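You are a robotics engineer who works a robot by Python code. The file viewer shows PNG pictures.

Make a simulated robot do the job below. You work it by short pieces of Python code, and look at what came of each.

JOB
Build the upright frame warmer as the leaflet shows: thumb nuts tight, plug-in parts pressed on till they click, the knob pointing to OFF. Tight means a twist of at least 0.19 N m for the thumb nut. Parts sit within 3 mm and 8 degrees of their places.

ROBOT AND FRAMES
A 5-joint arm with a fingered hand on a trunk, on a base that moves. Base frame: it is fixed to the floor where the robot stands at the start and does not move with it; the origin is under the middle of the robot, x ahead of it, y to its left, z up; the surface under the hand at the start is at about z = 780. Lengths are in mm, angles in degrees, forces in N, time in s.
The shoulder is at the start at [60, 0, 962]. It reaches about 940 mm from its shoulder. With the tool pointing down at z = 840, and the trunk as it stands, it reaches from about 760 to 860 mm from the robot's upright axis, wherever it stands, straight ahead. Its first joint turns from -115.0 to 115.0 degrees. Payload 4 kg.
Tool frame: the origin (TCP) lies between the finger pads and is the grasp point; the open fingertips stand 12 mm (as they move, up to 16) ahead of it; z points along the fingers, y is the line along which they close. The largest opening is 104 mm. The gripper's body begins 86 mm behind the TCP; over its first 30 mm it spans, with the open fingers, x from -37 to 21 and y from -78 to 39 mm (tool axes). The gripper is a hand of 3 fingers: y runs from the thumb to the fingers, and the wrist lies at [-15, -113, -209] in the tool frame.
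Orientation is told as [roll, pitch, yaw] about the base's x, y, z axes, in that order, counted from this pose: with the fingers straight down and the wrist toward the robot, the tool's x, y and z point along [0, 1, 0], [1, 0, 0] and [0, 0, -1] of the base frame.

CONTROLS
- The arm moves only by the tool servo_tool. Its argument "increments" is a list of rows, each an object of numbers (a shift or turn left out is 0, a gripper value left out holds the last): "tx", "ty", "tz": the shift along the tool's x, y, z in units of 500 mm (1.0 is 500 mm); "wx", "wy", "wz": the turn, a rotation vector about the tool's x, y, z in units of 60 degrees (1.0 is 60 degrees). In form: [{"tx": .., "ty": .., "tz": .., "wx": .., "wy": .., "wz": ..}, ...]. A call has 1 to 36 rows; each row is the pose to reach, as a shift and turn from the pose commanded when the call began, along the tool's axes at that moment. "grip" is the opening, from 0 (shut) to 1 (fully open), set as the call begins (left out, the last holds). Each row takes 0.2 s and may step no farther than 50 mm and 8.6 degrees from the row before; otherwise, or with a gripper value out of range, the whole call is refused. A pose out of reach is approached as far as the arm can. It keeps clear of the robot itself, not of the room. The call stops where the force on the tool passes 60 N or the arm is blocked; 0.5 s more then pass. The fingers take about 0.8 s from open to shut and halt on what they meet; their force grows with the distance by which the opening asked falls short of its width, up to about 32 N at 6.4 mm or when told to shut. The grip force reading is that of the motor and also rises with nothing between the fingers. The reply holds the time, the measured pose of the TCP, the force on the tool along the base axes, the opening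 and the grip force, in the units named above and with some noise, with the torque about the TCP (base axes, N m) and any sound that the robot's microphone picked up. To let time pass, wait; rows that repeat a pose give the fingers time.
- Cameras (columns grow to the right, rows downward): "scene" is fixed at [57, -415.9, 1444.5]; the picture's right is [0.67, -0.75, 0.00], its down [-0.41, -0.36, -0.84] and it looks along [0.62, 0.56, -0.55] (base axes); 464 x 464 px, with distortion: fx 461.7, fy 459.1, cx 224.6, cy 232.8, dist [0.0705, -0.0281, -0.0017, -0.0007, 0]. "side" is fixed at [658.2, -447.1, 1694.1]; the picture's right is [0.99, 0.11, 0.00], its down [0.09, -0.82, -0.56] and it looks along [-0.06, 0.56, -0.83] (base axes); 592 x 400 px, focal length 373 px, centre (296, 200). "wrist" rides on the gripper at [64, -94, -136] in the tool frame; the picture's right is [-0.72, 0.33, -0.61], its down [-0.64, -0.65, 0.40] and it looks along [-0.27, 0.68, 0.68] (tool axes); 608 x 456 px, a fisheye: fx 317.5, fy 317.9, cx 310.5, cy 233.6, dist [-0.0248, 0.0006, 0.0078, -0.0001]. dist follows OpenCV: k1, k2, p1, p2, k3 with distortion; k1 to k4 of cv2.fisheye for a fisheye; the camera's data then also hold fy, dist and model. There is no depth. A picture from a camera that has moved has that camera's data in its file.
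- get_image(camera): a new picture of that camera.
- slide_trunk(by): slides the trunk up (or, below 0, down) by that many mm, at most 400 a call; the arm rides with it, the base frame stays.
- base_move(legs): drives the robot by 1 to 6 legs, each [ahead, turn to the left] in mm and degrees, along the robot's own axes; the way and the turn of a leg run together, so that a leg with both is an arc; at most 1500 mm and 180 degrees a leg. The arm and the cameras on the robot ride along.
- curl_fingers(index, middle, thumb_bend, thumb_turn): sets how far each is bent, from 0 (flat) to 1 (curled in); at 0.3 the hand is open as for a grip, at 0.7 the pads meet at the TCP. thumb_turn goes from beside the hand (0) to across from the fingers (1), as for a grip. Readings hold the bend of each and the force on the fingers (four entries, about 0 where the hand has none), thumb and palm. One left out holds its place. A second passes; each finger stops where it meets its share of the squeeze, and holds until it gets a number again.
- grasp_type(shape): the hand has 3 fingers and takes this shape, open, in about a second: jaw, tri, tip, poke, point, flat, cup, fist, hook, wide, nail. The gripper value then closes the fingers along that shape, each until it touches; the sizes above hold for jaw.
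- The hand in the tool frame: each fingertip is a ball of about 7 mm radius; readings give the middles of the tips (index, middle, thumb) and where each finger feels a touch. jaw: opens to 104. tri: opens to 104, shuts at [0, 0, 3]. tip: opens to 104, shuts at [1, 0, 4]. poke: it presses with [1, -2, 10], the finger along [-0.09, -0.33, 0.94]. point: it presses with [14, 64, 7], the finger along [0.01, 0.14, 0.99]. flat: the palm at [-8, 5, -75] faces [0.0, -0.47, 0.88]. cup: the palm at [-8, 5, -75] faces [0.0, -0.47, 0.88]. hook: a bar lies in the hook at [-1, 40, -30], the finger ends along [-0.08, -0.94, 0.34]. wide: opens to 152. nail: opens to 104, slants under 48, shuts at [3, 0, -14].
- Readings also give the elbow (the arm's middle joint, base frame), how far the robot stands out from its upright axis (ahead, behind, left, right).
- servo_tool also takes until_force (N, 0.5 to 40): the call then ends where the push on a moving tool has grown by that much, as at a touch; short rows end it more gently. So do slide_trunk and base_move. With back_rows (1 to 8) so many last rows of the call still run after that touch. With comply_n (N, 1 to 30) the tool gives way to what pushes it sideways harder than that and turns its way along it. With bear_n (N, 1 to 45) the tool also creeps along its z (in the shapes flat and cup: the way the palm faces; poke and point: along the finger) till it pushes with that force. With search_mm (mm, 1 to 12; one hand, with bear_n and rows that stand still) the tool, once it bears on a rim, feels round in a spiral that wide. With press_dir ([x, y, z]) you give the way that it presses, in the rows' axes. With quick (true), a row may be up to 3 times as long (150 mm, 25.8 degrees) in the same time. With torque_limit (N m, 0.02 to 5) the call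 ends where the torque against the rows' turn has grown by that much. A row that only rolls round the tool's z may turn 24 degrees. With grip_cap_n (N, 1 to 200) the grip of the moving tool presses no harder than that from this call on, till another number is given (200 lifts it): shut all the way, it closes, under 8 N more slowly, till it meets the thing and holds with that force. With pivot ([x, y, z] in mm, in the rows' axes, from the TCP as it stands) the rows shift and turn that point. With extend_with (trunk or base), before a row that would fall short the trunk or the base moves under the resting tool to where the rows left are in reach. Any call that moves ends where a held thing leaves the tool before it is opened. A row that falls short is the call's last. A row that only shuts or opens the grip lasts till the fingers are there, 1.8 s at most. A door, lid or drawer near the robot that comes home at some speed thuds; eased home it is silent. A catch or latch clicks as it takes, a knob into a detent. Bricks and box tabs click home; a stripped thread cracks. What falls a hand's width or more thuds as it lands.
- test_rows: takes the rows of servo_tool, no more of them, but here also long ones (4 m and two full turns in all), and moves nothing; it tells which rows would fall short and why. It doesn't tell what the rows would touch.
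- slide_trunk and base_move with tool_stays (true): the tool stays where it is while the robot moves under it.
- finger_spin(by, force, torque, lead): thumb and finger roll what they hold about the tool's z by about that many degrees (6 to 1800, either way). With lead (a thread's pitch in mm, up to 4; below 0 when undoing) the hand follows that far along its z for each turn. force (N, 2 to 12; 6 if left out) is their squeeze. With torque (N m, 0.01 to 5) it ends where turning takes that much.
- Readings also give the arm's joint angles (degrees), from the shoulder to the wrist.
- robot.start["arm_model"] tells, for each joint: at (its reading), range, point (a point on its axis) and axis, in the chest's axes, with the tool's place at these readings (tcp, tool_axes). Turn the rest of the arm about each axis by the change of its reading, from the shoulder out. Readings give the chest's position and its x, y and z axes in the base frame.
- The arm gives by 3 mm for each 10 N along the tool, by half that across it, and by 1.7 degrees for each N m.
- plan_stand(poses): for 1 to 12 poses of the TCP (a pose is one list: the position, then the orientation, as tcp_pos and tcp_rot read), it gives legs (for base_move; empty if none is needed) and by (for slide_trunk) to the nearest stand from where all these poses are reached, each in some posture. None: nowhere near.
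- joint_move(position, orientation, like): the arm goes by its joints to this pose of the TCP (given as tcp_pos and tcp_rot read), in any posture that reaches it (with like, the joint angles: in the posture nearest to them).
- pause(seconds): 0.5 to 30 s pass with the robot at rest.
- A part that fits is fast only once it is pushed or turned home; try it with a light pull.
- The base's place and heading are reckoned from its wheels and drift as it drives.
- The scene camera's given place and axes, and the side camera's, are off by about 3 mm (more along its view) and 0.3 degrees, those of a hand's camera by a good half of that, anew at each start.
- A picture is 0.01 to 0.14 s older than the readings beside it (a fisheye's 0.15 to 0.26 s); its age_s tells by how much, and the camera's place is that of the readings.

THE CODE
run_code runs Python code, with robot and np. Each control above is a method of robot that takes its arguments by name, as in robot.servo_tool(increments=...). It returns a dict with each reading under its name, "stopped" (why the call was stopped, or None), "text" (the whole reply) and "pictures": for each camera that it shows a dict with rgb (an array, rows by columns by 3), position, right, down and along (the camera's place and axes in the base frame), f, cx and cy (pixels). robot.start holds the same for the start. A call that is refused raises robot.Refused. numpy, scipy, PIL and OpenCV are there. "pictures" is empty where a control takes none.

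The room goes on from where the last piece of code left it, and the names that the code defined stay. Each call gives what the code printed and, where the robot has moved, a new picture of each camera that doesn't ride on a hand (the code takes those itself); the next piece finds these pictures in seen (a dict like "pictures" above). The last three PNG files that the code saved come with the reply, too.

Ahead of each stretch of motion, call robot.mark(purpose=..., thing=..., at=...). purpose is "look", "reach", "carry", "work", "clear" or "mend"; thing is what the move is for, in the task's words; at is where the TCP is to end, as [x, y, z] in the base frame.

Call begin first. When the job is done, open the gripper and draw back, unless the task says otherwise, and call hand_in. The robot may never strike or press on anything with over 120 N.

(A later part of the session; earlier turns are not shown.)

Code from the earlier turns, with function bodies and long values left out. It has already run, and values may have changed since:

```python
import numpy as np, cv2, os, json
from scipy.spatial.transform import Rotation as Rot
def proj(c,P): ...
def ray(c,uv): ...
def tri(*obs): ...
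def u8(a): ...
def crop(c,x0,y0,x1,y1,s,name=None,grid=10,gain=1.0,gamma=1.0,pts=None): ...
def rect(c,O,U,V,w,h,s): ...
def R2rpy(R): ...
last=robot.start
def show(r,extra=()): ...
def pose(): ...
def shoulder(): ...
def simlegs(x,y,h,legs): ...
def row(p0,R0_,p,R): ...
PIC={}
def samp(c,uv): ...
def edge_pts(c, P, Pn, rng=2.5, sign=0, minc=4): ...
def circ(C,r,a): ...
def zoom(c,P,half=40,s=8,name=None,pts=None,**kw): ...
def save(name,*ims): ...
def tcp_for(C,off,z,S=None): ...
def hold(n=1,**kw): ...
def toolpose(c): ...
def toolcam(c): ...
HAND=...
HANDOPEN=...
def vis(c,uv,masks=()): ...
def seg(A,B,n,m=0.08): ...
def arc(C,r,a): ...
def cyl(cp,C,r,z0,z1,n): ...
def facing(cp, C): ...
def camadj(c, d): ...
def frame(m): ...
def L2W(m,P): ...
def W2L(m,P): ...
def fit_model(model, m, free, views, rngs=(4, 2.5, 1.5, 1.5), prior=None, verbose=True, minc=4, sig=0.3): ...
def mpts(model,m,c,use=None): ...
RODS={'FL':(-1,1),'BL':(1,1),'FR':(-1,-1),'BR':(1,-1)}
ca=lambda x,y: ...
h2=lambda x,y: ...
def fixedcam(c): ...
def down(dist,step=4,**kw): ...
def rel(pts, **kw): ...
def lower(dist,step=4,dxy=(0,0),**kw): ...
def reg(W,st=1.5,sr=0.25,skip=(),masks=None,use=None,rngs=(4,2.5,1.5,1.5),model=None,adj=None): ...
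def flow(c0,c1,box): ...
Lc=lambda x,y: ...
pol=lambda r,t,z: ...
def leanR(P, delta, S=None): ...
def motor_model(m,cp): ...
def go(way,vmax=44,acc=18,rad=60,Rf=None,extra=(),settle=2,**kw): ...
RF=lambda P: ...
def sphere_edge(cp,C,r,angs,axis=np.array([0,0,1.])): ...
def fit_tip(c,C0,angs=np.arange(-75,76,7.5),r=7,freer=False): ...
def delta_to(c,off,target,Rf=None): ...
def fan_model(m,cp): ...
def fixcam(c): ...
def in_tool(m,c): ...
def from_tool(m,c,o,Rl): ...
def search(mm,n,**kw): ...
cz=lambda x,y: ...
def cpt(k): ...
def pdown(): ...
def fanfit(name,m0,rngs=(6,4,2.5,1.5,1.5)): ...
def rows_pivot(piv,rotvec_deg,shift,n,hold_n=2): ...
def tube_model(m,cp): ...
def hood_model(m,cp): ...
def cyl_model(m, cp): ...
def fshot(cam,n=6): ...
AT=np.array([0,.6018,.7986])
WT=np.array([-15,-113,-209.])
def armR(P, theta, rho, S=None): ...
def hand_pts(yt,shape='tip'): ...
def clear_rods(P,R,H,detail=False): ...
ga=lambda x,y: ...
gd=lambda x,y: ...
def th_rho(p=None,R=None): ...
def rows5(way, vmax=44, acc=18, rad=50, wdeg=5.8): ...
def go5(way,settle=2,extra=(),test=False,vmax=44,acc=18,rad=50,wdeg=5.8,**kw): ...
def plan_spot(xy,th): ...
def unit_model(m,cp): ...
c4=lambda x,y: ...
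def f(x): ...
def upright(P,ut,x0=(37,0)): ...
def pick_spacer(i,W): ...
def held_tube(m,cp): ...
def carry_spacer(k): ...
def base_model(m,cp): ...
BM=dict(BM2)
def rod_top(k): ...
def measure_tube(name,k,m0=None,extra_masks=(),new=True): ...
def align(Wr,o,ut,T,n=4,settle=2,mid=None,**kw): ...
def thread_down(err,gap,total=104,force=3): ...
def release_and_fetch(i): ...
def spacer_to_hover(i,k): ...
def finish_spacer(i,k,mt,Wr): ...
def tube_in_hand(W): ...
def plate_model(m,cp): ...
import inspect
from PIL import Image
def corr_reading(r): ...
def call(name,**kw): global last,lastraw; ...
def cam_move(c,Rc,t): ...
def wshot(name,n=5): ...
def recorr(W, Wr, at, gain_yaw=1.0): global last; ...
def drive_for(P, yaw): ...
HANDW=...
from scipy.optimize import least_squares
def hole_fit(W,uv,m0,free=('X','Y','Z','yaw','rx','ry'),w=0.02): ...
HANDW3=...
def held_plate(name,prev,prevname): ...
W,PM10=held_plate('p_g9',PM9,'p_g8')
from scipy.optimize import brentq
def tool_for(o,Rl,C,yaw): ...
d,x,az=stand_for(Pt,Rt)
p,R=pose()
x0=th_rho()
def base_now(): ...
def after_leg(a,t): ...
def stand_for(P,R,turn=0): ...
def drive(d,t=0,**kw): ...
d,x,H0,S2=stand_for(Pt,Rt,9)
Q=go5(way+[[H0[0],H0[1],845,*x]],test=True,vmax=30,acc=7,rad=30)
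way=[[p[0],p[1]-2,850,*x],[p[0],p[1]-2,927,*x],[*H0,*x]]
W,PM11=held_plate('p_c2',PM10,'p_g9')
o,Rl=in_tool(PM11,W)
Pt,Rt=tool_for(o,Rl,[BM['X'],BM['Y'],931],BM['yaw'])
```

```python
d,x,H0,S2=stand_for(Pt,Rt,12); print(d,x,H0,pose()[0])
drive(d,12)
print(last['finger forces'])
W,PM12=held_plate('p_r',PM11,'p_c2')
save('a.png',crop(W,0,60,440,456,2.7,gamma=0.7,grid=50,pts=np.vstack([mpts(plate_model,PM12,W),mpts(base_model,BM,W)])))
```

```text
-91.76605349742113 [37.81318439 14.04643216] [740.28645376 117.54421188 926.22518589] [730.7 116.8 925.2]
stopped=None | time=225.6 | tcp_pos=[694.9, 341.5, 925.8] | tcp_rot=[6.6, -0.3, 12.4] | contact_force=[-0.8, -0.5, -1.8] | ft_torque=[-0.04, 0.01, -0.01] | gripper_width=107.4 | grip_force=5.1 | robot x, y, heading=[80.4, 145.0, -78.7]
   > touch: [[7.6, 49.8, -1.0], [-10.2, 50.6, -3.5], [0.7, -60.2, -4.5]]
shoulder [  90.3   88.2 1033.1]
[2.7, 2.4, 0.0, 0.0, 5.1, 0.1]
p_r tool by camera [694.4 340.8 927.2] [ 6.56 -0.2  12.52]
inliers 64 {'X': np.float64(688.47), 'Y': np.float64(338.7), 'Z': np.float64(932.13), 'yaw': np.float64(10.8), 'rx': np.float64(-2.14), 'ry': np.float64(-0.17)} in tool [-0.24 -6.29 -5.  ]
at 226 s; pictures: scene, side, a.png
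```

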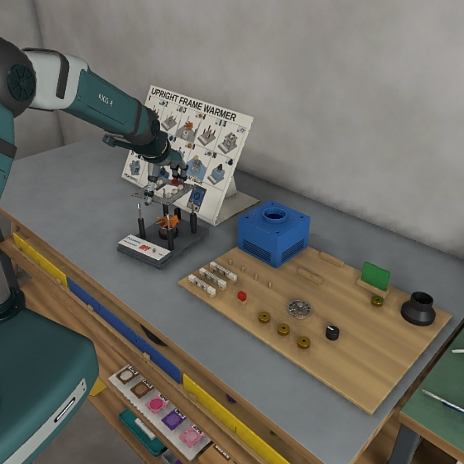

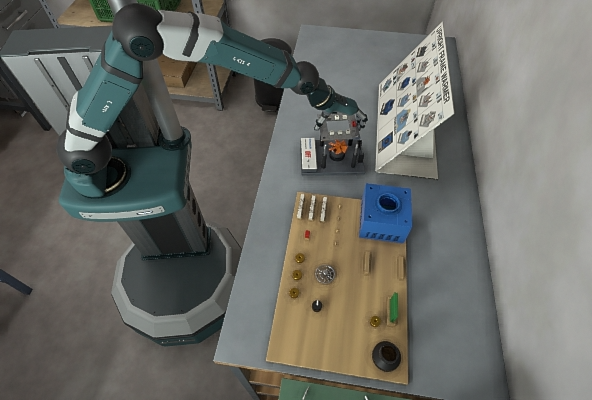

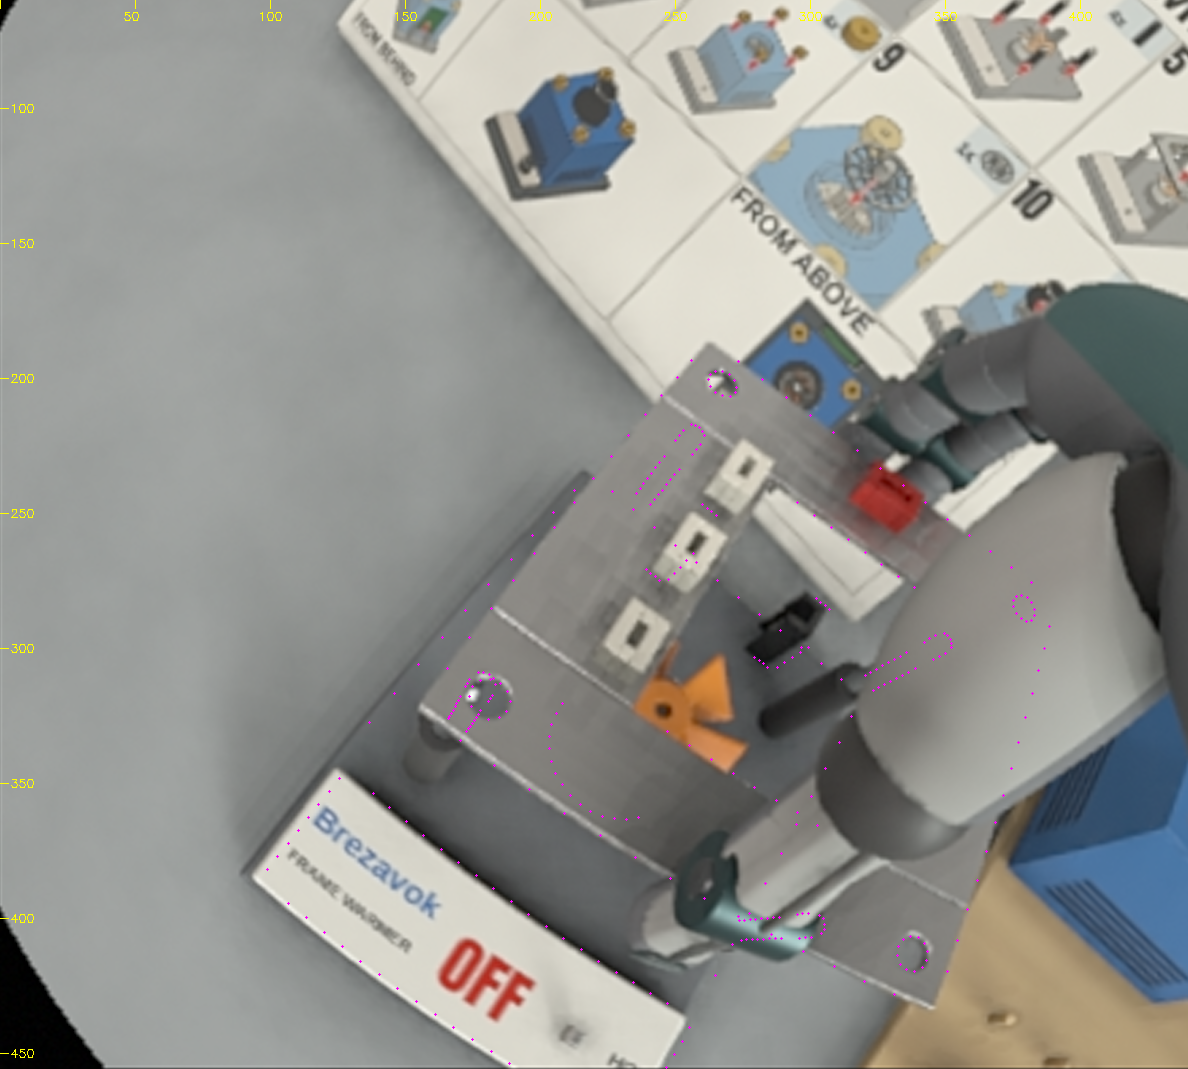

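```python
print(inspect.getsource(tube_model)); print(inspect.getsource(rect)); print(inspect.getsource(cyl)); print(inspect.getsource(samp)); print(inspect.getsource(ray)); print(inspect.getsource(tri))
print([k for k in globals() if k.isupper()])
ims=[crop(PIC[k],0,0,608,456,0.9,grid=0) for k in ('s0p','s1p','s2p','s3p')]
Image.fromarray(np.vstack([np.hstack(ims[:2]),np.hstack(ims[2:])])).save('a.png')
ims=[crop(PIC[k],0,0,608,456,0.9,grid=0) for k in ('m_ring','m_carry','f_pre','d13')]
Image.fromarray(np.vstack([np.hstack(ims[:2]),np.hstack(ims[2:])])).save('b.png')
for k in PIC: print(k,toolpose(PIC[k])[0].round(0),end='; ')
```

```text
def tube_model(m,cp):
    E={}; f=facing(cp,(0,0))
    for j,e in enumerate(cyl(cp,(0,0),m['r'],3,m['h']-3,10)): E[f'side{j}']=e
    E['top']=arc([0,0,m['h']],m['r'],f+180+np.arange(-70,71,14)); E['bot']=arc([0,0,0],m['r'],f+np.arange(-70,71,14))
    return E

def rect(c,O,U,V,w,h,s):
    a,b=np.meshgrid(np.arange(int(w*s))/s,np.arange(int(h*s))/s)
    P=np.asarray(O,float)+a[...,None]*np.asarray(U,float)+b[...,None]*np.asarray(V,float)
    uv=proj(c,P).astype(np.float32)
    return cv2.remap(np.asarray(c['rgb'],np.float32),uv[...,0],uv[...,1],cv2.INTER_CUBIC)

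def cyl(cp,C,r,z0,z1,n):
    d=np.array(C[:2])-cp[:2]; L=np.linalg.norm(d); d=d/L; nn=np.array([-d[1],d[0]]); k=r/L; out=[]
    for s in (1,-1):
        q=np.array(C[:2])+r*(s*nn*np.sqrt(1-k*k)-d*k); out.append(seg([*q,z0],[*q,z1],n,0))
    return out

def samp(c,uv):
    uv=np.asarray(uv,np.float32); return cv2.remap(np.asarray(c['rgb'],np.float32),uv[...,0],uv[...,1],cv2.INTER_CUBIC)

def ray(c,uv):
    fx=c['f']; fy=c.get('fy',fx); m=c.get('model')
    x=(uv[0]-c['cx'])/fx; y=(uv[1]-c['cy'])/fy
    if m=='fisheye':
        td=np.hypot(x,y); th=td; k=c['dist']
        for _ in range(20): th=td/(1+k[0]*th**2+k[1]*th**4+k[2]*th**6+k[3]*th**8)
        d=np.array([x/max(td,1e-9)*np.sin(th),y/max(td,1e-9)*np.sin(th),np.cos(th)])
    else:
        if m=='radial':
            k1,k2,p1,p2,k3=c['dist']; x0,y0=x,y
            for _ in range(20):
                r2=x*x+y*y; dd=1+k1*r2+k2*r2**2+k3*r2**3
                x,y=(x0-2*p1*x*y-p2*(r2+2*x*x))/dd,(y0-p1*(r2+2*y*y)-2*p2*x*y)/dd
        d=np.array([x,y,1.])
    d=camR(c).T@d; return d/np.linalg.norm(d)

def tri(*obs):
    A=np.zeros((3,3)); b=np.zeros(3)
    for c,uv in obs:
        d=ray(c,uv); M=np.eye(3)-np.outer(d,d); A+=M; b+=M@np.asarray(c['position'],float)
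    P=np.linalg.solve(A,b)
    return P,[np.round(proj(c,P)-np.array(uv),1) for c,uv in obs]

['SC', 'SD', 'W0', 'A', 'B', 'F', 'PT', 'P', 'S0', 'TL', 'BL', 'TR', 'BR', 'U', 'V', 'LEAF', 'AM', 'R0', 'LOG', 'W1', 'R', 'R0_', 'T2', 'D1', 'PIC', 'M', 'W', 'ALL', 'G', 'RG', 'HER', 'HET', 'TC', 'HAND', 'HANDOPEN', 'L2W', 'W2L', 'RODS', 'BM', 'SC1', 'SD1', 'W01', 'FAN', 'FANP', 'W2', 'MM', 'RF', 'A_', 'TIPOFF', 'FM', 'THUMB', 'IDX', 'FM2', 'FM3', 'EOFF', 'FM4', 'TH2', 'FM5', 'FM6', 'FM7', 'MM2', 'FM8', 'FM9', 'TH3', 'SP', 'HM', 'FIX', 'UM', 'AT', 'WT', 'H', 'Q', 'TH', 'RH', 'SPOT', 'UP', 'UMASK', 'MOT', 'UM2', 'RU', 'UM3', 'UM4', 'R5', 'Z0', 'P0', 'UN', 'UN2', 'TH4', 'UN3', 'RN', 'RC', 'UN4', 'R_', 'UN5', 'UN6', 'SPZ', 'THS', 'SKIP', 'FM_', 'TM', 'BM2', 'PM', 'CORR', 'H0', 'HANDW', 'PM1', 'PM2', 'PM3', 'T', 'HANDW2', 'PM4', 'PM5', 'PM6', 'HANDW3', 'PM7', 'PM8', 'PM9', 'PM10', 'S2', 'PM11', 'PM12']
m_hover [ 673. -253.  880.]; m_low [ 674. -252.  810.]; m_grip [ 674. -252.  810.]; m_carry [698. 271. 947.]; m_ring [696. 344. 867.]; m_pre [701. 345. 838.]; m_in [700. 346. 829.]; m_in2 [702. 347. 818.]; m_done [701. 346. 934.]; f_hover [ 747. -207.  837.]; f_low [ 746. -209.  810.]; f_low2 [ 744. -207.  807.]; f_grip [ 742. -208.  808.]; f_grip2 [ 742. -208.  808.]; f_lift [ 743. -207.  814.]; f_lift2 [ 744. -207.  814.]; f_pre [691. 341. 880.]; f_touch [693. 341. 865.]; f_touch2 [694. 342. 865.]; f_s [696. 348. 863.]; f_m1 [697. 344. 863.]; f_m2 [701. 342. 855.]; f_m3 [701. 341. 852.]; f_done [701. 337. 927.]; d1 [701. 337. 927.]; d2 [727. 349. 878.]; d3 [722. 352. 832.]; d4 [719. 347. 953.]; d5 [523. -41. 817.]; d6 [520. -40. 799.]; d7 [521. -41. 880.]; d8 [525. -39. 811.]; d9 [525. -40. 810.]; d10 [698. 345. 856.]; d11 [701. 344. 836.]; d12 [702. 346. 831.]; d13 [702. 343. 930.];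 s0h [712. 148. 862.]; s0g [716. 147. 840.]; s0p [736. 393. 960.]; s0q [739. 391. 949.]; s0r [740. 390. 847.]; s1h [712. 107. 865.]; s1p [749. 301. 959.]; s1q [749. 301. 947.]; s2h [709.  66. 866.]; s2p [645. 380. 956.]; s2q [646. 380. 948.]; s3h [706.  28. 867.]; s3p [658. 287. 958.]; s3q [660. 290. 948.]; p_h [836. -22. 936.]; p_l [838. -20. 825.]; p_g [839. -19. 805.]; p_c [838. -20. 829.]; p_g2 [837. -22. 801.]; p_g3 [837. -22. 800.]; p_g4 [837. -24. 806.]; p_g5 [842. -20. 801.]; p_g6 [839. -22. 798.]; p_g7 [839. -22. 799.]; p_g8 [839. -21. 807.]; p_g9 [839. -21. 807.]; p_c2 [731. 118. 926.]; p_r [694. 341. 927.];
at 226 s; pictures: a.png, b.png
```

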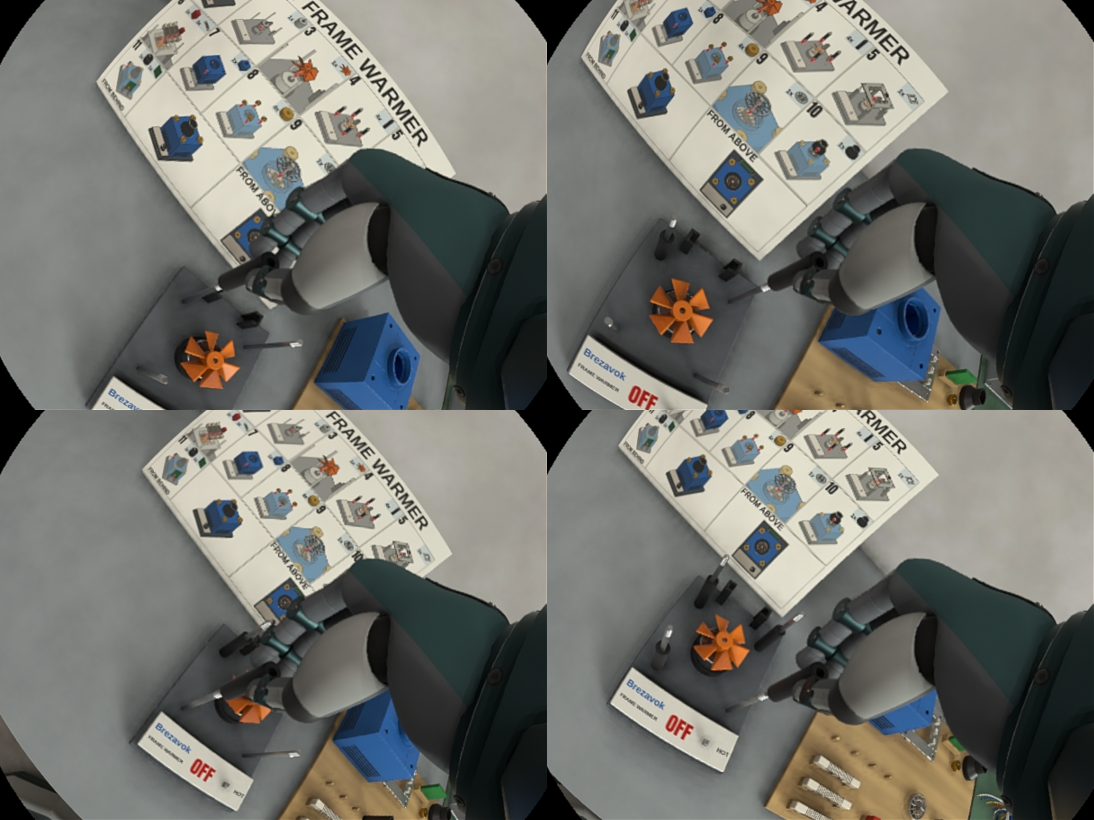

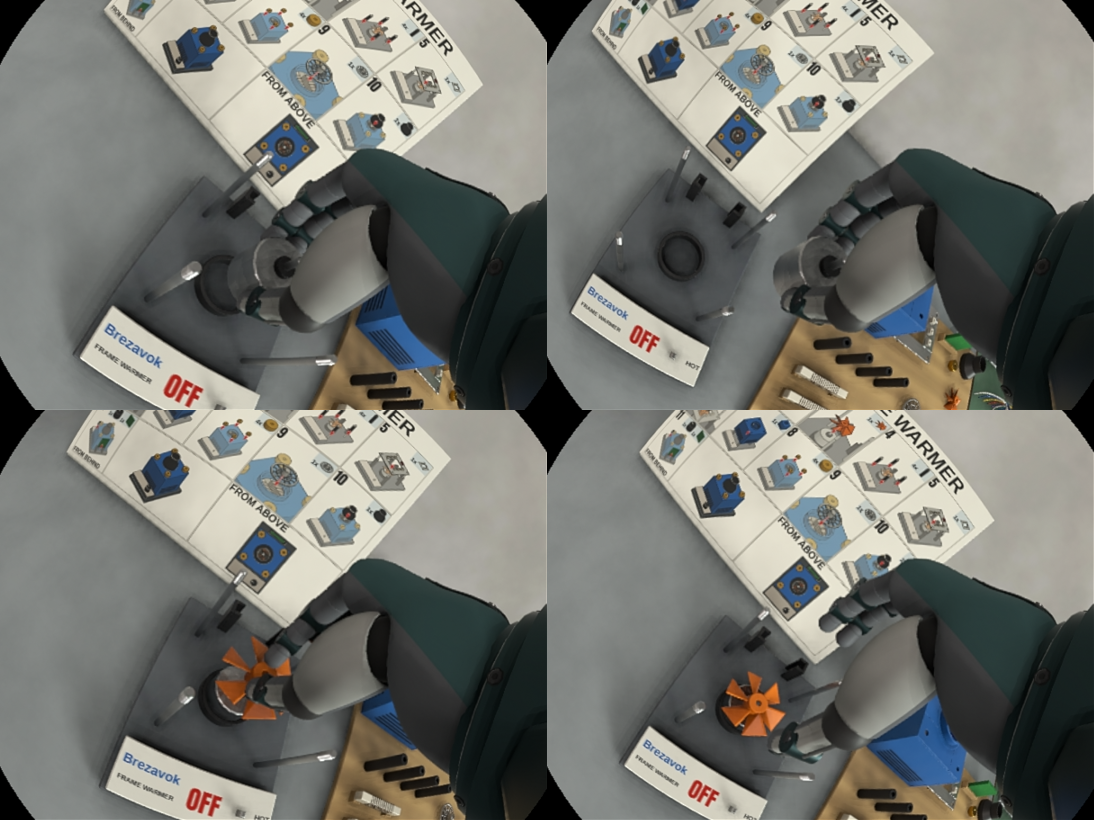

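```python
REFN=['m_carry','m_ring','m_done','f_pre','f_done','d4','d13','s1p','s2p','s3p']
BM8=dict(BM,z0_BL=8,z0_BR=8,z0_FL=8,z0_FR=8)
REFC={}; REFM={}
HELD=np.array([[388,160],[345,188],[300,230],[240,262],[235,330],[245,365],[300,375],[355,378],[430,330],[445,375],[505,456],[608,456],[608,200],[480,178],[410,158]],float)
for k in REFN:
    mk=[HAND,HANDOPEN] if k in('m_done','f_done','d4','d13') else [HAND,HELD]
    bm=BM8 if not k.startswith('s') else BM
    skip=['ring'] if not k.startswith('m_c') else []
    _,cc=fit_model(base_model,bm,[],[dict(cam=PIC[k],masks=mk,st=1.5,sr=0.25,skip=skip)]); REFC[k]=cc[0]; REFM[k]=(mk,bm,skip)
# leaflet corners, roughly
c1,c2,c3=REFC['s3p'],REFC['s1p'],REFC['d13']
f=lambda x,y,i,j:((x-547*i)/0.9,(y-410*j)/0.9)
BRc=tri((c1,f(781,616,1,1)),(c2,f(760,259,1,0)),(c3,f(815,663,1,1)));print(BRc)
TRc=tri((c1,f(938,474,1,1)),(c2,f(947,91,1,0)),(c3,f(994,520,1,1)),(REFC['m_ring'],f(482,85,0,0)));print(TRc)
BLc=tri((c1,f(617,448,1,1)),(c2,f(580,62,1,0)),(c3,f(640,455,1,1)),(REFC['f_pre'],f(66,452,0,1)));print(BLc)
```

```text
{}
  view n 194 med 0.14 adj [ 0.68 -1.15  0.22 -0.07  0.   -0.02]
{}
  view n 121 med 0.1 adj [ 0.63 -0.51  0.56 -0.1  -0.    0.02]
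{}
  view n 119 med 0.14 adj [ 0.1   0.91 -3.01 -0.1  -0.04 -0.05]
{}
  view n 123 med 0.11 adj [ 0.81  0.87 -0.01 -0.01  0.04  0.08]
{}
  view n 107 med 0.13 adj [-0.02 -1.11  0.68 -0.14  0.02 -0.11]
{}
  view n 117 med 0.18 adj [-1.14 -0.64 -2.45 -0.07 -0.03  0.02]
{}
  view n 120 med 0.11 adj [-0.78 -0.09 -0.06  0.03  0.04 -0.08]
{}
  view n 154 med 0.21 adj [-0.03  0.2  -1.41 -0.01  0.08  0.04]
{}
  view n 102 med 0.16 adj [ 0.55 -1.15  0.04 -0.42  0.18  0.09]
{}
  view n 171 med 0.11 adj [ 1.55 -0.42  0.2  -0.09  0.11 -0.02]
(array([825.13409053, 297.59431326, 782.60699061]), [array([1.2, 0.1]), array([-0.8,  0.1]), array([-0.5, -0.3])])
(array([ 971.86356566,  290.8650951 , 1046.27906565]), [array([0.3, 0.4]), array([0.1, 0.1]), array([-0.6,  0. ]), array([ 0.2, -0.6])])
(array([828.14130717, 697.14296565, 796.88039325]), [array([ 1.1, -0.4]), array([-1., -1.]), array([-1.2,  0.1]), array([1.2, 1.3])])
at 226 s; pictures: none, as the robot has not moved
```

```python
from scipy.sparse import lil_matrix
def gray(a): return np.asarray(a,np.float32)@np.array([.3,.5,.2],np.float32)
def plane_frame(O,n,up=(0,0,1)):
    n=np.asarray(n,float)/np.linalg.norm(n); u=np.cross(n,up); u/=np.linalg.norm(u); v=np.cross(n,u); return u,v
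def ortho(c,pl,masks):
    O,U_,V_,w,h,s=pl
    a,b=np.meshgrid(np.arange(int(w*s))/s,np.arange(int(h*s))/s); P=O+a[...,None]*U_+b[...,None]*V_
    uv=proj(c,P).astype(np.float32); im=cv2.remap(gray(c['rgb']),uv[...,0],uv[...,1],cv2.INTER_CUBIC)
    Hh,Ww=c['rgb'].shape[:2]; M_=np.zeros((Hh,Ww),np.uint8); M_[3:-3,3:-3]=1
    if c.get('model')=='fisheye':
        yy,xx=np.mgrid[:Hh,:Ww]; M_[np.hypot(xx-310,yy-233)>340]=0
    for m in masks: cv2.fillPoly(M_,[np.round(m).astype(np.int32)],0)
    ok=cv2.remap(M_,uv[...,0],uv[...,1],cv2.INTER_NEAREST,borderValue=0)
    return im,ok
def match(ref,im,ok,pts,half,rng,thr=0.8):
    out={}
    for i,(x,y) in enumerate(pts):
        x,y=int(x),int(y); R_=half+rng
        if x<R_ or y<R_ or x+R_>=im.shape[1] or y+R_>=im.shape[0] or not ok[y-half-2:y+half+3,x-half-2:x+half+3].all(): continue
        s=cv2.matchTemplate(im[y-R_:y+R_+1,x-R_:x+R_+1],ref[y-half:y+half+1,x-half:x+half+1],cv2.TM_CCOEFF_NORMED)
        j,k=np.unravel_index(s.argmax(),s.shape)
        if s[j,k]<thr or j in(0,2*rng) or k in(0,2*rng): continue
        g=np.array([s[j,k+1]-s[j,k-1],s[j+1,k]-s[j-1,k]])/2
        Hs=np.array([[s[j,k+1]-2*s[j,k]+s[j,k-1],(s[j+1,k+1]-s[j+1,k-1]-s[j-1,k+1]+s[j-1,k-1])/4],[0,s[j+1,k]-2*s[j,k]+s[j-1,k]]]); Hs[1,0]=Hs[0,1]
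        try: dd=-np.linalg.solve(Hs,g)
        except Exception: continue
        if np.abs(dd).max()>1: continue
        out[i]=np.array([x+k-rng+dd[0],y+j-rng+dd[1]])
    return out
def pl3(pl,xy):
    O,U_,V_,w,h,s=pl; xy=np.asarray(xy,float)/s; return O+xy[...,:1]*U_+xy[...,1:]*V_
n=np.cross(TRc[0]-BRc[0],BLc[0]-BRc[0]); n/=np.linalg.norm(n); n*=-np.sign(n[0]); print(n)
def leaf_plane(n,Pon):
    u=np.cross([0,0,1],n); u/=np.linalg.norm(u); v=np.cross(u,n); v*=-np.sign(v[2])
    B=BRc[0]-n*np.dot(BRc[0]-Pon,n); return (B-u*425-v*320,u,v,440,335,2.0)
PL=dict(leaf=leaf_plane(n,BRc[0]))
Ob,Rb=frame(BM); PL['panel']=(L2W(BM,np.array([[-58,76,BM['pz']]],float))[0],-Rb[:,1],-Rb[:,0],152,64,3.0)
ims=[u8(ortho(REFC[k],PL['leaf'],REFM[k][0])[0]) for k in ('d13','m_ring')]
Image.fromarray(np.hstack(ims)).save('a.png')
Image.fromarray(np.hstack([u8(ortho(REFC[k],PL['panel'],REFM[k][0])[0]) for k in ('m_carry','s3p','s2p')])).save('b.png')
```

```text
[-0.87387849 -0.01078538  0.48602475]
at 226 s; pictures: a.png, b.png
```

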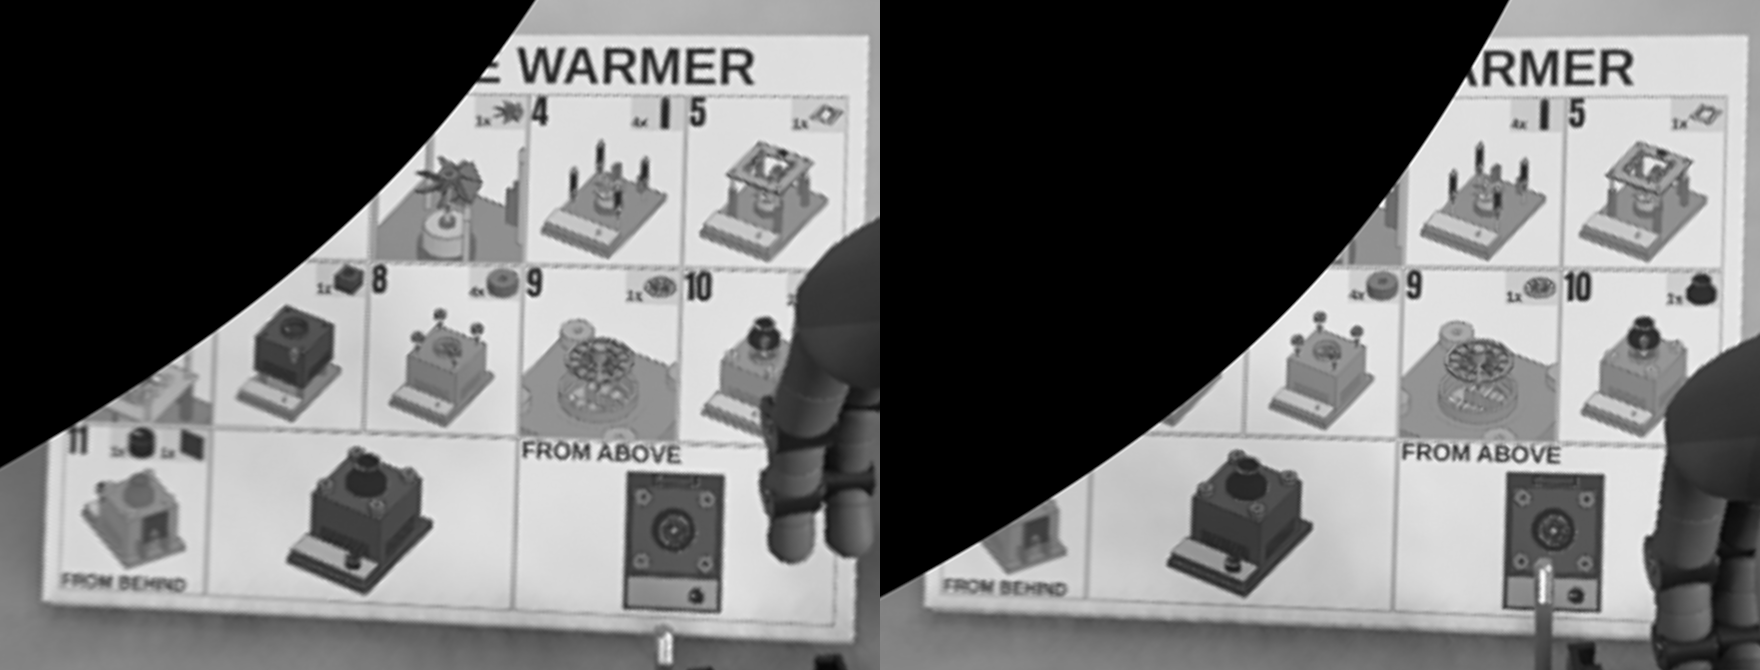

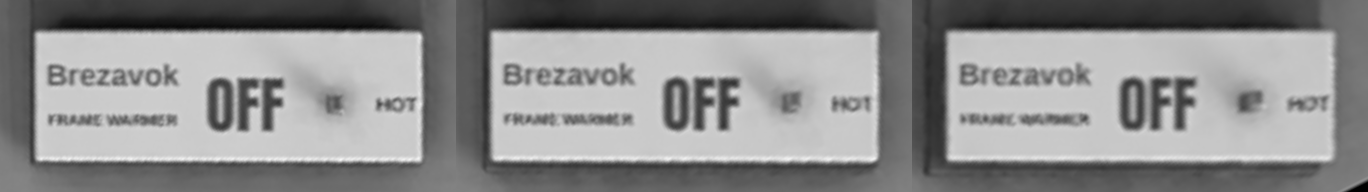

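```python
def rod_masks(c,z0=0,r=5):
    out=[]
    for k,(sx,sy) in RODS.items():
        P=L2W(BM,np.array([[46*sx+r*np.cos(a),46*sy+r*np.sin(a),z] for a in np.arange(0,6.28,0.785) for z in (z0,101)]))
        out.append(cv2.convexHull(proj(c,P).astype(np.float32))[:,0])
    return out
def build_ref(name,cams):
    acc=0;wt=0
    for k,c in cams.items():
        im,ok=ortho(c,PL[name],REFM[k][0]+rod_masks(c)); w=cv2.GaussianBlur(cv2.erode(ok,np.ones((9,9))).astype(np.float32),(0,0),6)*ok
        w=w**3; mu=np.percentile(im[ok>0],85) if ok.sum()>100 else 1
        acc=acc+im*200/mu*w; wt=wt+w
    return (acc/np.maximum(wt,1e-6)).astype(np.float32),wt
def edge_obs(c,model,m,masks,skip=(),rng=1.5,use=None):
    E=model(m,W2L(m,c['position'])); Ps=[];es=[];ns=[]
    for k,e in E.items():
        if any(k.startswith(u) for u in skip) or (use and not any(k.startswith(u) for u in use)): continue
        P=L2W(m,e[0]); q,n,ok=edge_pts(c,P,L2W(m,e[1]),rng,e[2] if len(e)>2 else 0); ok&=vis(c,proj(c,P),masks); Ps.append(P[ok]); es.append(q[ok]); ns.append(n[ok])
    return np.vstack(Ps),np.vstack(es),np.vstack(ns)
cams=dict(REFC); adjs={k:np.zeros(6) for k in REFN}
for it in range(3):
    obs=[]; LP={}; off=0
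    for name,half,rng in (('leaf',14,10 if it==0 else 4),('panel',14,5)):
        if it==0:
            k0='d13' if name=='leaf' else 'm_carry'; ref,okr=ortho(cams[k0],PL[name],REFM[k0][0]+rod_masks(cams[k0]))
        else:
            ref,wt=build_ref(name,cams); okr=(wt>0.5).astype(np.uint8)
        mask=cv2.erode(okr,np.ones((41,41)))
        if name=='leaf': mask[:45]=0; mask[590:]=0; mask[:,:75]=0; mask[:,835:]=0
        else:
            mask[:]=0; mask[55:140,50:290]=1; mask[95:115,375:405]=1
        pts=cv2.goodFeaturesToTrack(cv2.GaussianBlur(ref,(0,0),1.5),90 if name=='leaf' else 22,0.03,24 if name=='leaf' else 18,mask=mask,blockSize=13)[:,0]
        LP[name]=(off,pts,ref)
        for j,k in enumerate(REFN):
            im,ok=ortho(cams[k],PL[name],REFM[k][0]+rod_masks(cams[k]))
            for i,xy in match(ref,im,ok,pts,half,rng).items(): obs.append((j,off+i,*proj(cams[k],pl3(PL[name],xy))))
        off+=len(pts)
    obs=np.array(obs); nl=len(LP['leaf'][1]); NP=off; J=obs[:,0].astype(int); I=obs[:,1].astype(int)
    EO=[edge_obs(cams[k],base_model,REFM[k][1],REFM[k][0],REFM[k][2]) for k in REFN]
    xy0=np.vstack([LP['leaf'][1],LP['panel'][1]]).astype(float); nn=np.cross(PL['leaf'][1],PL['leaf'][2])
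    def pts3(x):
        xy=xy0+x[63:].reshape(-1,2); A_=pl3(PL['leaf'],xy[:nl]); A_=A_+nn*(x[60]+x[61]*(xy[:nl,:1]-440)/400+x[62]*(xy[:nl,1:]-335)/400)
        return np.vstack([A_,pl3(PL['panel'],xy[nl:])])
    rob=lambda r:np.sign(r)*np.sqrt(np.log1p(r*r))
    def res(x,raw=False):
        P=pts3(x); out=[]; rr=[]
        for j,k in enumerate(REFN):
            c=camadj(cams[k],x[6*j:6*j+6]); s=J==j; r=(proj(c,P[I[s]])-obs[s,2:]).ravel(); rr.append(r); out.append(rob(r/0.2))
            Pe,q,n_=EO[j]; out.append(0.5*rob(((proj(c,Pe)-q)*n_).sum(1)/0.3)); out.append((x[6*j:6*j+6]+adjs[k])/np.array([2,2,2,.3,.3,.3]))
        if raw: return rr
        return np.concatenate(out+[x[63:]/30])
    s=least_squares(res,np.zeros(63+2*NP),max_nfev=12); x=s.x
    print(it,len(obs),'plane',x[60:63].round(2),'med',[np.median(np.abs(r)).round(2) for r in res(x,True)])
    P=pts3(x)[:nl]; Pm=P.mean(0); n=np.linalg.svd(P-Pm)[2][2]; n*=-np.sign(n[0]); PL['leaf']=leaf_plane(n,Pm)
    for j,k in enumerate(REFN): cams[k]=camadj(cams[k],x[6*j:6*j+6]); adjs[k]=adjs[k]+x[6*j:6*j+6]
print(n); [print(k,adjs[k].round(2)) for k in REFN]
TEX={}
for name in PL:
    ref,wt=build_ref(name,cams); mask=cv2.erode((wt>0.5).astype(np.uint8),np.ones((41,41)))
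    if name=='leaf': mask[:45]=0; mask[590:]=0; mask[:,:75]=0; mask[:,835:]=0
    else: mask[:]=0; mask[55:140,50:290]=1; mask[95:115,375:405]=1
    TEX[name]=(ref,cv2.goodFeaturesToTrack(cv2.GaussianBlur(ref,(0,0),1.5),140 if name=='leaf' else 30,0.02,18 if name=='leaf' else 14,mask=mask,blockSize=13)[:,0].round())
REFC2=cams
save('a.png',u8(TEX['leaf'][0])[...,None].repeat(3,2),u8(TEX['panel'][0])[...,None].repeat(3,2))
```

```text
0 902 plane [  6.79 -10.21  -3.13] med [np.float64(0.02), np.float64(0.02), np.float64(0.02), np.float64(0.02), np.float64(0.02), np.float64(0.03), np.float64(0.02), np.float64(0.02), np.float64(0.03), np.float64(0.02)]
1 773 plane [ 0.16 -0.03 -0.06] med [np.float64(0.02), np.float64(0.02), np.float64(0.02), np.float64(0.02), np.float64(0.01), np.float64(0.03), np.float64(0.01), np.float64(0.02), np.float64(0.02), np.float64(0.02)]
2 787 plane [ 0.01 -0.   -0.01] med [np.float64(0.02), np.float64(0.02), np.float64(0.02), np.float64(0.02), np.float64(0.01), np.float64(0.03), np.float64(0.01), np.float64(0.02), np.float64(0.03), np.float64(0.02)]
[-0.86550214  0.04046233  0.49926832]
m_carry [ 0.19 -0.03 -0.11  0.    0.04  0.04]
m_ring [ 0.    0.02 -0.02  0.02 -0.01 -0.04]
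m_done [-0.28  0.01 -0.23 -0.01 -0.15 -0.02]
f_pre [-0.01 -0.01 -0.01  0.04 -0.03 -0.01]
f_done [-0.02 -0.04  0.02  0.04 -0.02  0.05]
d4 [ 0.32 -0.   -0.42 -0.06  0.12 -0.03]
d13 [ 0.01  0.11 -0.03 -0.04  0.01  0.01]
s1p [ 0.39  0.2  -0.45 -0.1   0.11  0.  ]
s2p [ 0.27 -0.    0.34  0.03  0.2  -0.03]
s3p [-0.2  -0.04  0.15 -0.03 -0.04  0.05]
at 226 s; pictures: a.png
```

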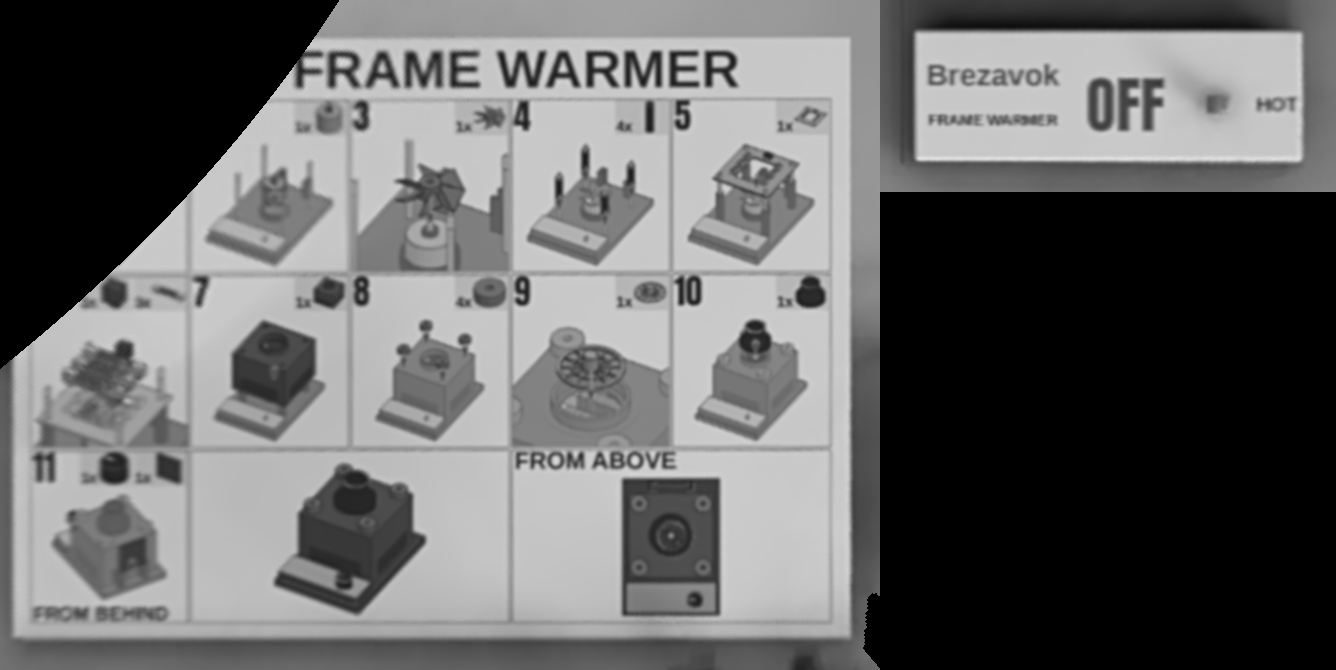

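```python
def hull(c,P): return cv2.convexHull(proj(c,np.asarray(P,float)).astype(np.float32))[:,0]
def regL(W,masks=(),first=16,verbose=True,rods=True):
    c=W; tot=np.zeros(6)
    for it,rg in enumerate((first,5,3)):
        Ps=[];qs=[];cnt={}
        for name in PL:
            if name not in TEX: continue
            ref,pts=TEX[name]; im,ok=ortho(c,PL[name],list(masks)+(rod_masks(c) if rods else []))
            mt=match(ref,im,ok,pts,14,rg if name=='leaf' else min(int(rg*1.5),18),0.85); cnt[name]=len(mt)
            for i,xy in mt.items(): Ps.append(pl3(PL[name],pts[i])); qs.append(proj(c,pl3(PL[name],xy)))
        Ps=np.array(Ps); qs=np.array(qs)
        rob=lambda r:np.sign(r)*np.sqrt(np.log1p(r*r))
        sg=(1.0,0.15,0.08)[it]
        f=lambda x:np.concatenate([rob((proj(camadj(c,x),Ps)-qs).ravel()/sg),(x+tot)/np.array([8,8,8,1,1,1])])
        s=least_squares(f,np.zeros(6)); c=camadj(c,s.x); tot+=s.x
    r=(proj(c,Ps)-qs); sd=np.sqrt(np.diag(np.linalg.pinv(s.jac.T@s.jac)))
    p,R=toolpose(c)
    if verbose: print('regL',cnt,'med',np.median(np.abs(r)).round(3),'adj',tot.round(2),'sd',sd[:3].round(2),'tool',p.round(2),R2rpy(R).round(2))
    return c
def plate_mask(m,c,g=2): return hull(c,L2W(m,np.array([[sx*(55+g),sy*(55+g),0] for sx in(1,-1) for sy in (1,-1)]+[[50,10,10],[50,-10,10],[30,37,10]],float)))
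W=PIC['p_r']; Wr=regL(W,[HANDW3,HANDW,plate_mask(PM12,W)])
o,Rl=in_tool(PM12,W); mr=from_tool(PM12,Wr,o,Rl); print({k:round(mr[k],2) for k in ('X','Y','Z','yaw','rx','ry')})
save('a.png',crop(W,80,160,400,456,3.5,gamma=0.7,grid=50,pts=np.vstack([mpts(base_model,BM,Wr)]) if 0 else None))
im=crop(Wr,80,160,400,456,3.5,gamma=0.7,grid=50,pts=mpts(base_model,BM8,Wr)); save('a.png',im)
for k in ('p_g9','p_c2','p_r'):
    mm={'p_g9':PM10,'p_c2':PM11,'p_r':PM12}[k]; oo,RR=in_tool(mm,PIC[k]); print(k,(oo+np.array([[46*sx,46*sy,0] for sx,sy in RODS.values()])@RR.T).round(2).tolist())
```

```text
regL {'leaf': 104, 'panel': 24} med 0.022 adj [ 1.59 -2.42 -1.14 -0.23 -0.04 -0.32] sd [0.02 0.01 0.05] tool [696.03 338.43 926.07] [ 6.33 -0.19 12.2 ]
{'X': np.float64(690.04), 'Y': np.float64(336.33), 'Z': np.float64(931.0), 'yaw': np.float64(10.47), 'rx': np.float64(-2.37), 'ry': np.float64(-0.17)}
p_g9 [[47.22, -50.28, -0.03], [43.85, 41.65, -0.09], [-44.15, -53.64, -10.2], [-47.52, 38.3, -10.26]]
p_c2 [[46.85, -50.67, 2.24], [43.83, 41.28, 1.75], [-44.08, -53.73, -11.44], [-47.09, 38.22, -11.93]]
p_r [[46.59, -50.88, 2.1], [43.83, 41.08, 1.82], [-44.31, -53.65, -11.82], [-47.06, 38.31, -12.1]]
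at 226 s; pictures: a.png
```

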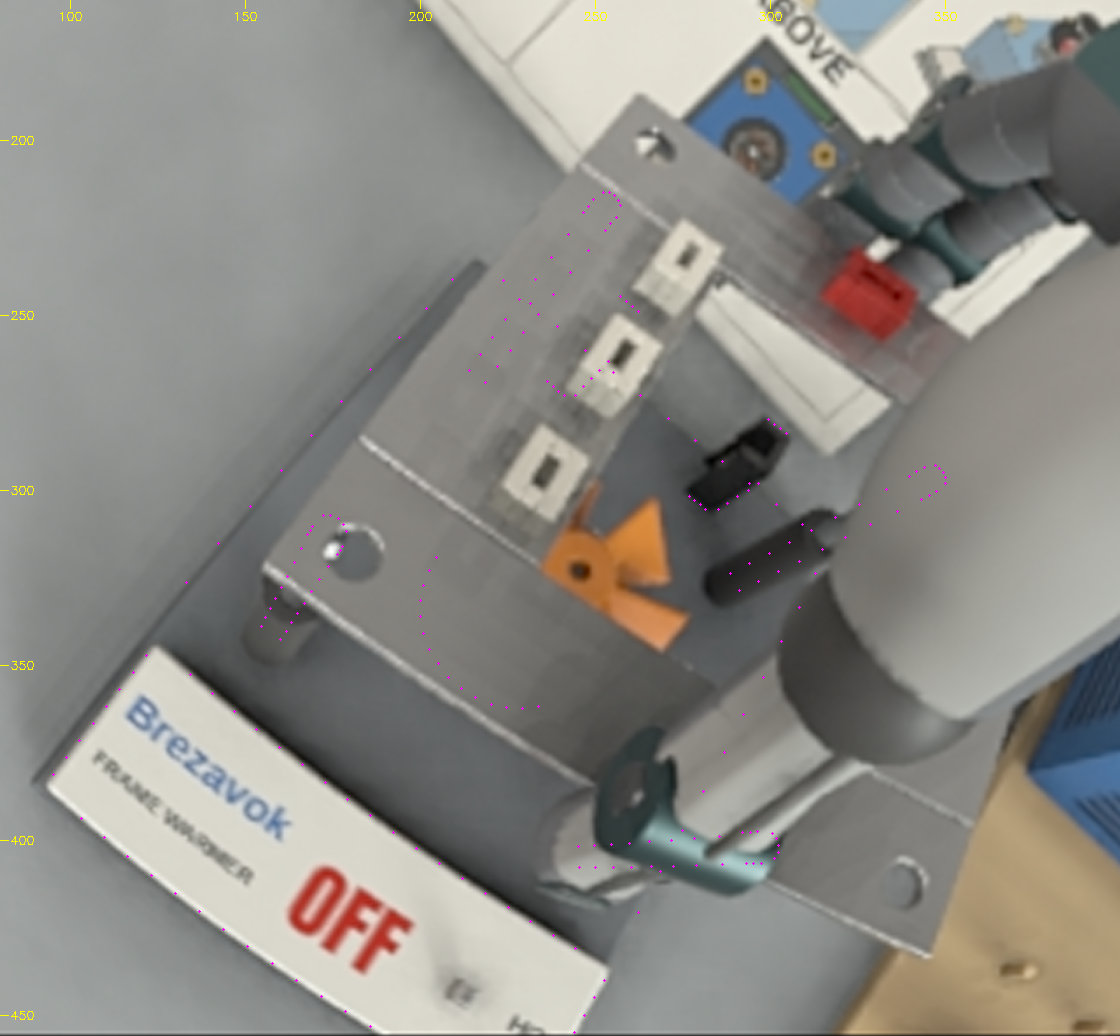

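```python
recorr(W,Wr,toolpose(Wr)[0])
def align2(Wr,o,Rl,C,yaw,n=4,settle=2,wy=10,test=False,lead=1.25,**kw):
    # bring the held part's origin to C with this yaw, as level as the five joints allow
    p,R=toolpose(Wr); C=np.asarray(C,float); pm,Rm=pose(); x0=th_rho(); A0=armR(pm,*x0)
    def at(x):
        Rn=R
        for _ in range(3): pn=C-Rn@o; Rn=armR(pm+pn-p,*x)@A0.T@R
        return pn,Rn
    def f(x):
        e=Rot.from_matrix(at(x)[1]@Rl).as_euler('xyz',degrees=True); return [e[0],e[1],wy*(e[2]-yaw)] if yaw is not None else [e[0],e[1]]
    s=least_squares(f,x0); pn,Rn=at(s.x); print('aim: th,rho',s.x.round(2),'part',Rot.from_matrix(Rn@Rl).as_euler('xyz',degrees=True).round(2),'shift',(pn-p).round(2))
    if test: return
    B0=p+R@o; rv=Rot.from_matrix(Rn@R.T).as_rotvec(); rows=[]
    for k in range(1,n+1):
        t=k/n; s_=np.sin(t*np.pi/2) if n>1 else 1; sl=min(1,s_*lead)
        Rk=Rot.from_rotvec(rv*sl).as_matrix()@R; Bk=B0+(C-B0)*np.array([sl,sl,s_]); rows.append(row(p,R,Bk-Rk@o,Rk))
    r=call('servo_tool',increments=rows+[rows[-1]]*settle,**kw); show(r); return r
def hole_err(m):
    out={}
    for k,(sx,sy) in RODS.items():
        h=L2W(m,np.array([[46*sx,46*sy,-0.75]]))[0]; t=L2W(BM,np.array([[46*sx,46*sy,BM['h']]]))[0]; out[k]=(h-t).round(2).tolist()
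    return out
ZT=BM['Z']+BM['h']
robot.mark(purpose='carry',thing='heater frame',at=[704,342,897])
align2(Wr,o,Rl,[BM['X'],BM['Y'],ZT+1.5+4.5],BM['yaw'],n=4)
W,PM13=held_plate('p_s',PM12,'p_r')
Wr=regL(W,[HANDW3,HANDW,plate_mask(PM13,W)])
o,Rl=in_tool(PM13,W); mr=from_tool(PM13,Wr,o,Rl); print({k:round(mr[k],2) for k in ('X','Y','Z','yaw','rx','ry')}); print(hole_err(mr))
im=crop(Wr,140,160,400,456,4,gamma=0.7,grid=50,pts=mpts(base_model,BM,Wr)); save('a.png',im)
```

```text
recorr by [ 1.57 -2.43  0.  ] -0.32  total at 700,200: [ 0.8 -2.4  0. ] -0.32
aim: th,rho [38.11 14.38] part [-0.08 -0.02  7.49] shift [  8.34   4.45 -29.56]
stopped=None | time=226.8 | tcp_pos=[704.6, 343.9, 896.2] | tcp_rot=[8.8, -0.2, 9.08] | contact_force=[0.3, -0.2, -1.4] | ft_torque=[0.0, -0.01, -0.01] | gripper_width=107.4 | grip_force=5.0
   > mean force: [-0.3, 0.28, -2.43]
   > touch: [[7.1, 50.7, -0.7], [-9.4, 50.4, -3.6], [0.3, -60.2, -4.6]]
   > joints allow a turn about the tool's z of: [0.0, 0.0]
p_s tool by camera [705.2 342.2 897.5] [ 8.83 -0.3   9.2 ]
inliers 58 {'X': np.float64(699.19), 'Y': np.float64(340.19), 'Z': np.float64(902.15), 'yaw': np.float64(7.39), 'rx': np.float64(-0.56), 'ry': np.float64(-0.37)} in tool [-0.24 -6.23 -4.82]
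regL {'leaf': 90, 'panel': 18} med 0.017 adj [-0.37 -0.83 -0.57 -0.15  0.14 -0.08] sd [0.02 0.01 0.05] tool [704.84 341.34 896.89] [ 8.7  -0.14  9.13]
{'X': np.float64(698.83), 'Y': np.float64(339.39), 'Z': np.float64(901.6), 'yaw': np.float64(7.31), 'rx': np.float64(-0.7), 'ry': np.float64(-0.21)}
{'FL': [0.64, -1.36, 4.71], 'BL': [0.67, -1.65, 5.04], 'FR': [0.35, -1.39, 5.83], 'BR': [0.38, -1.68, 6.16]}
at 227 s; pictures: scene, side, a.png
```

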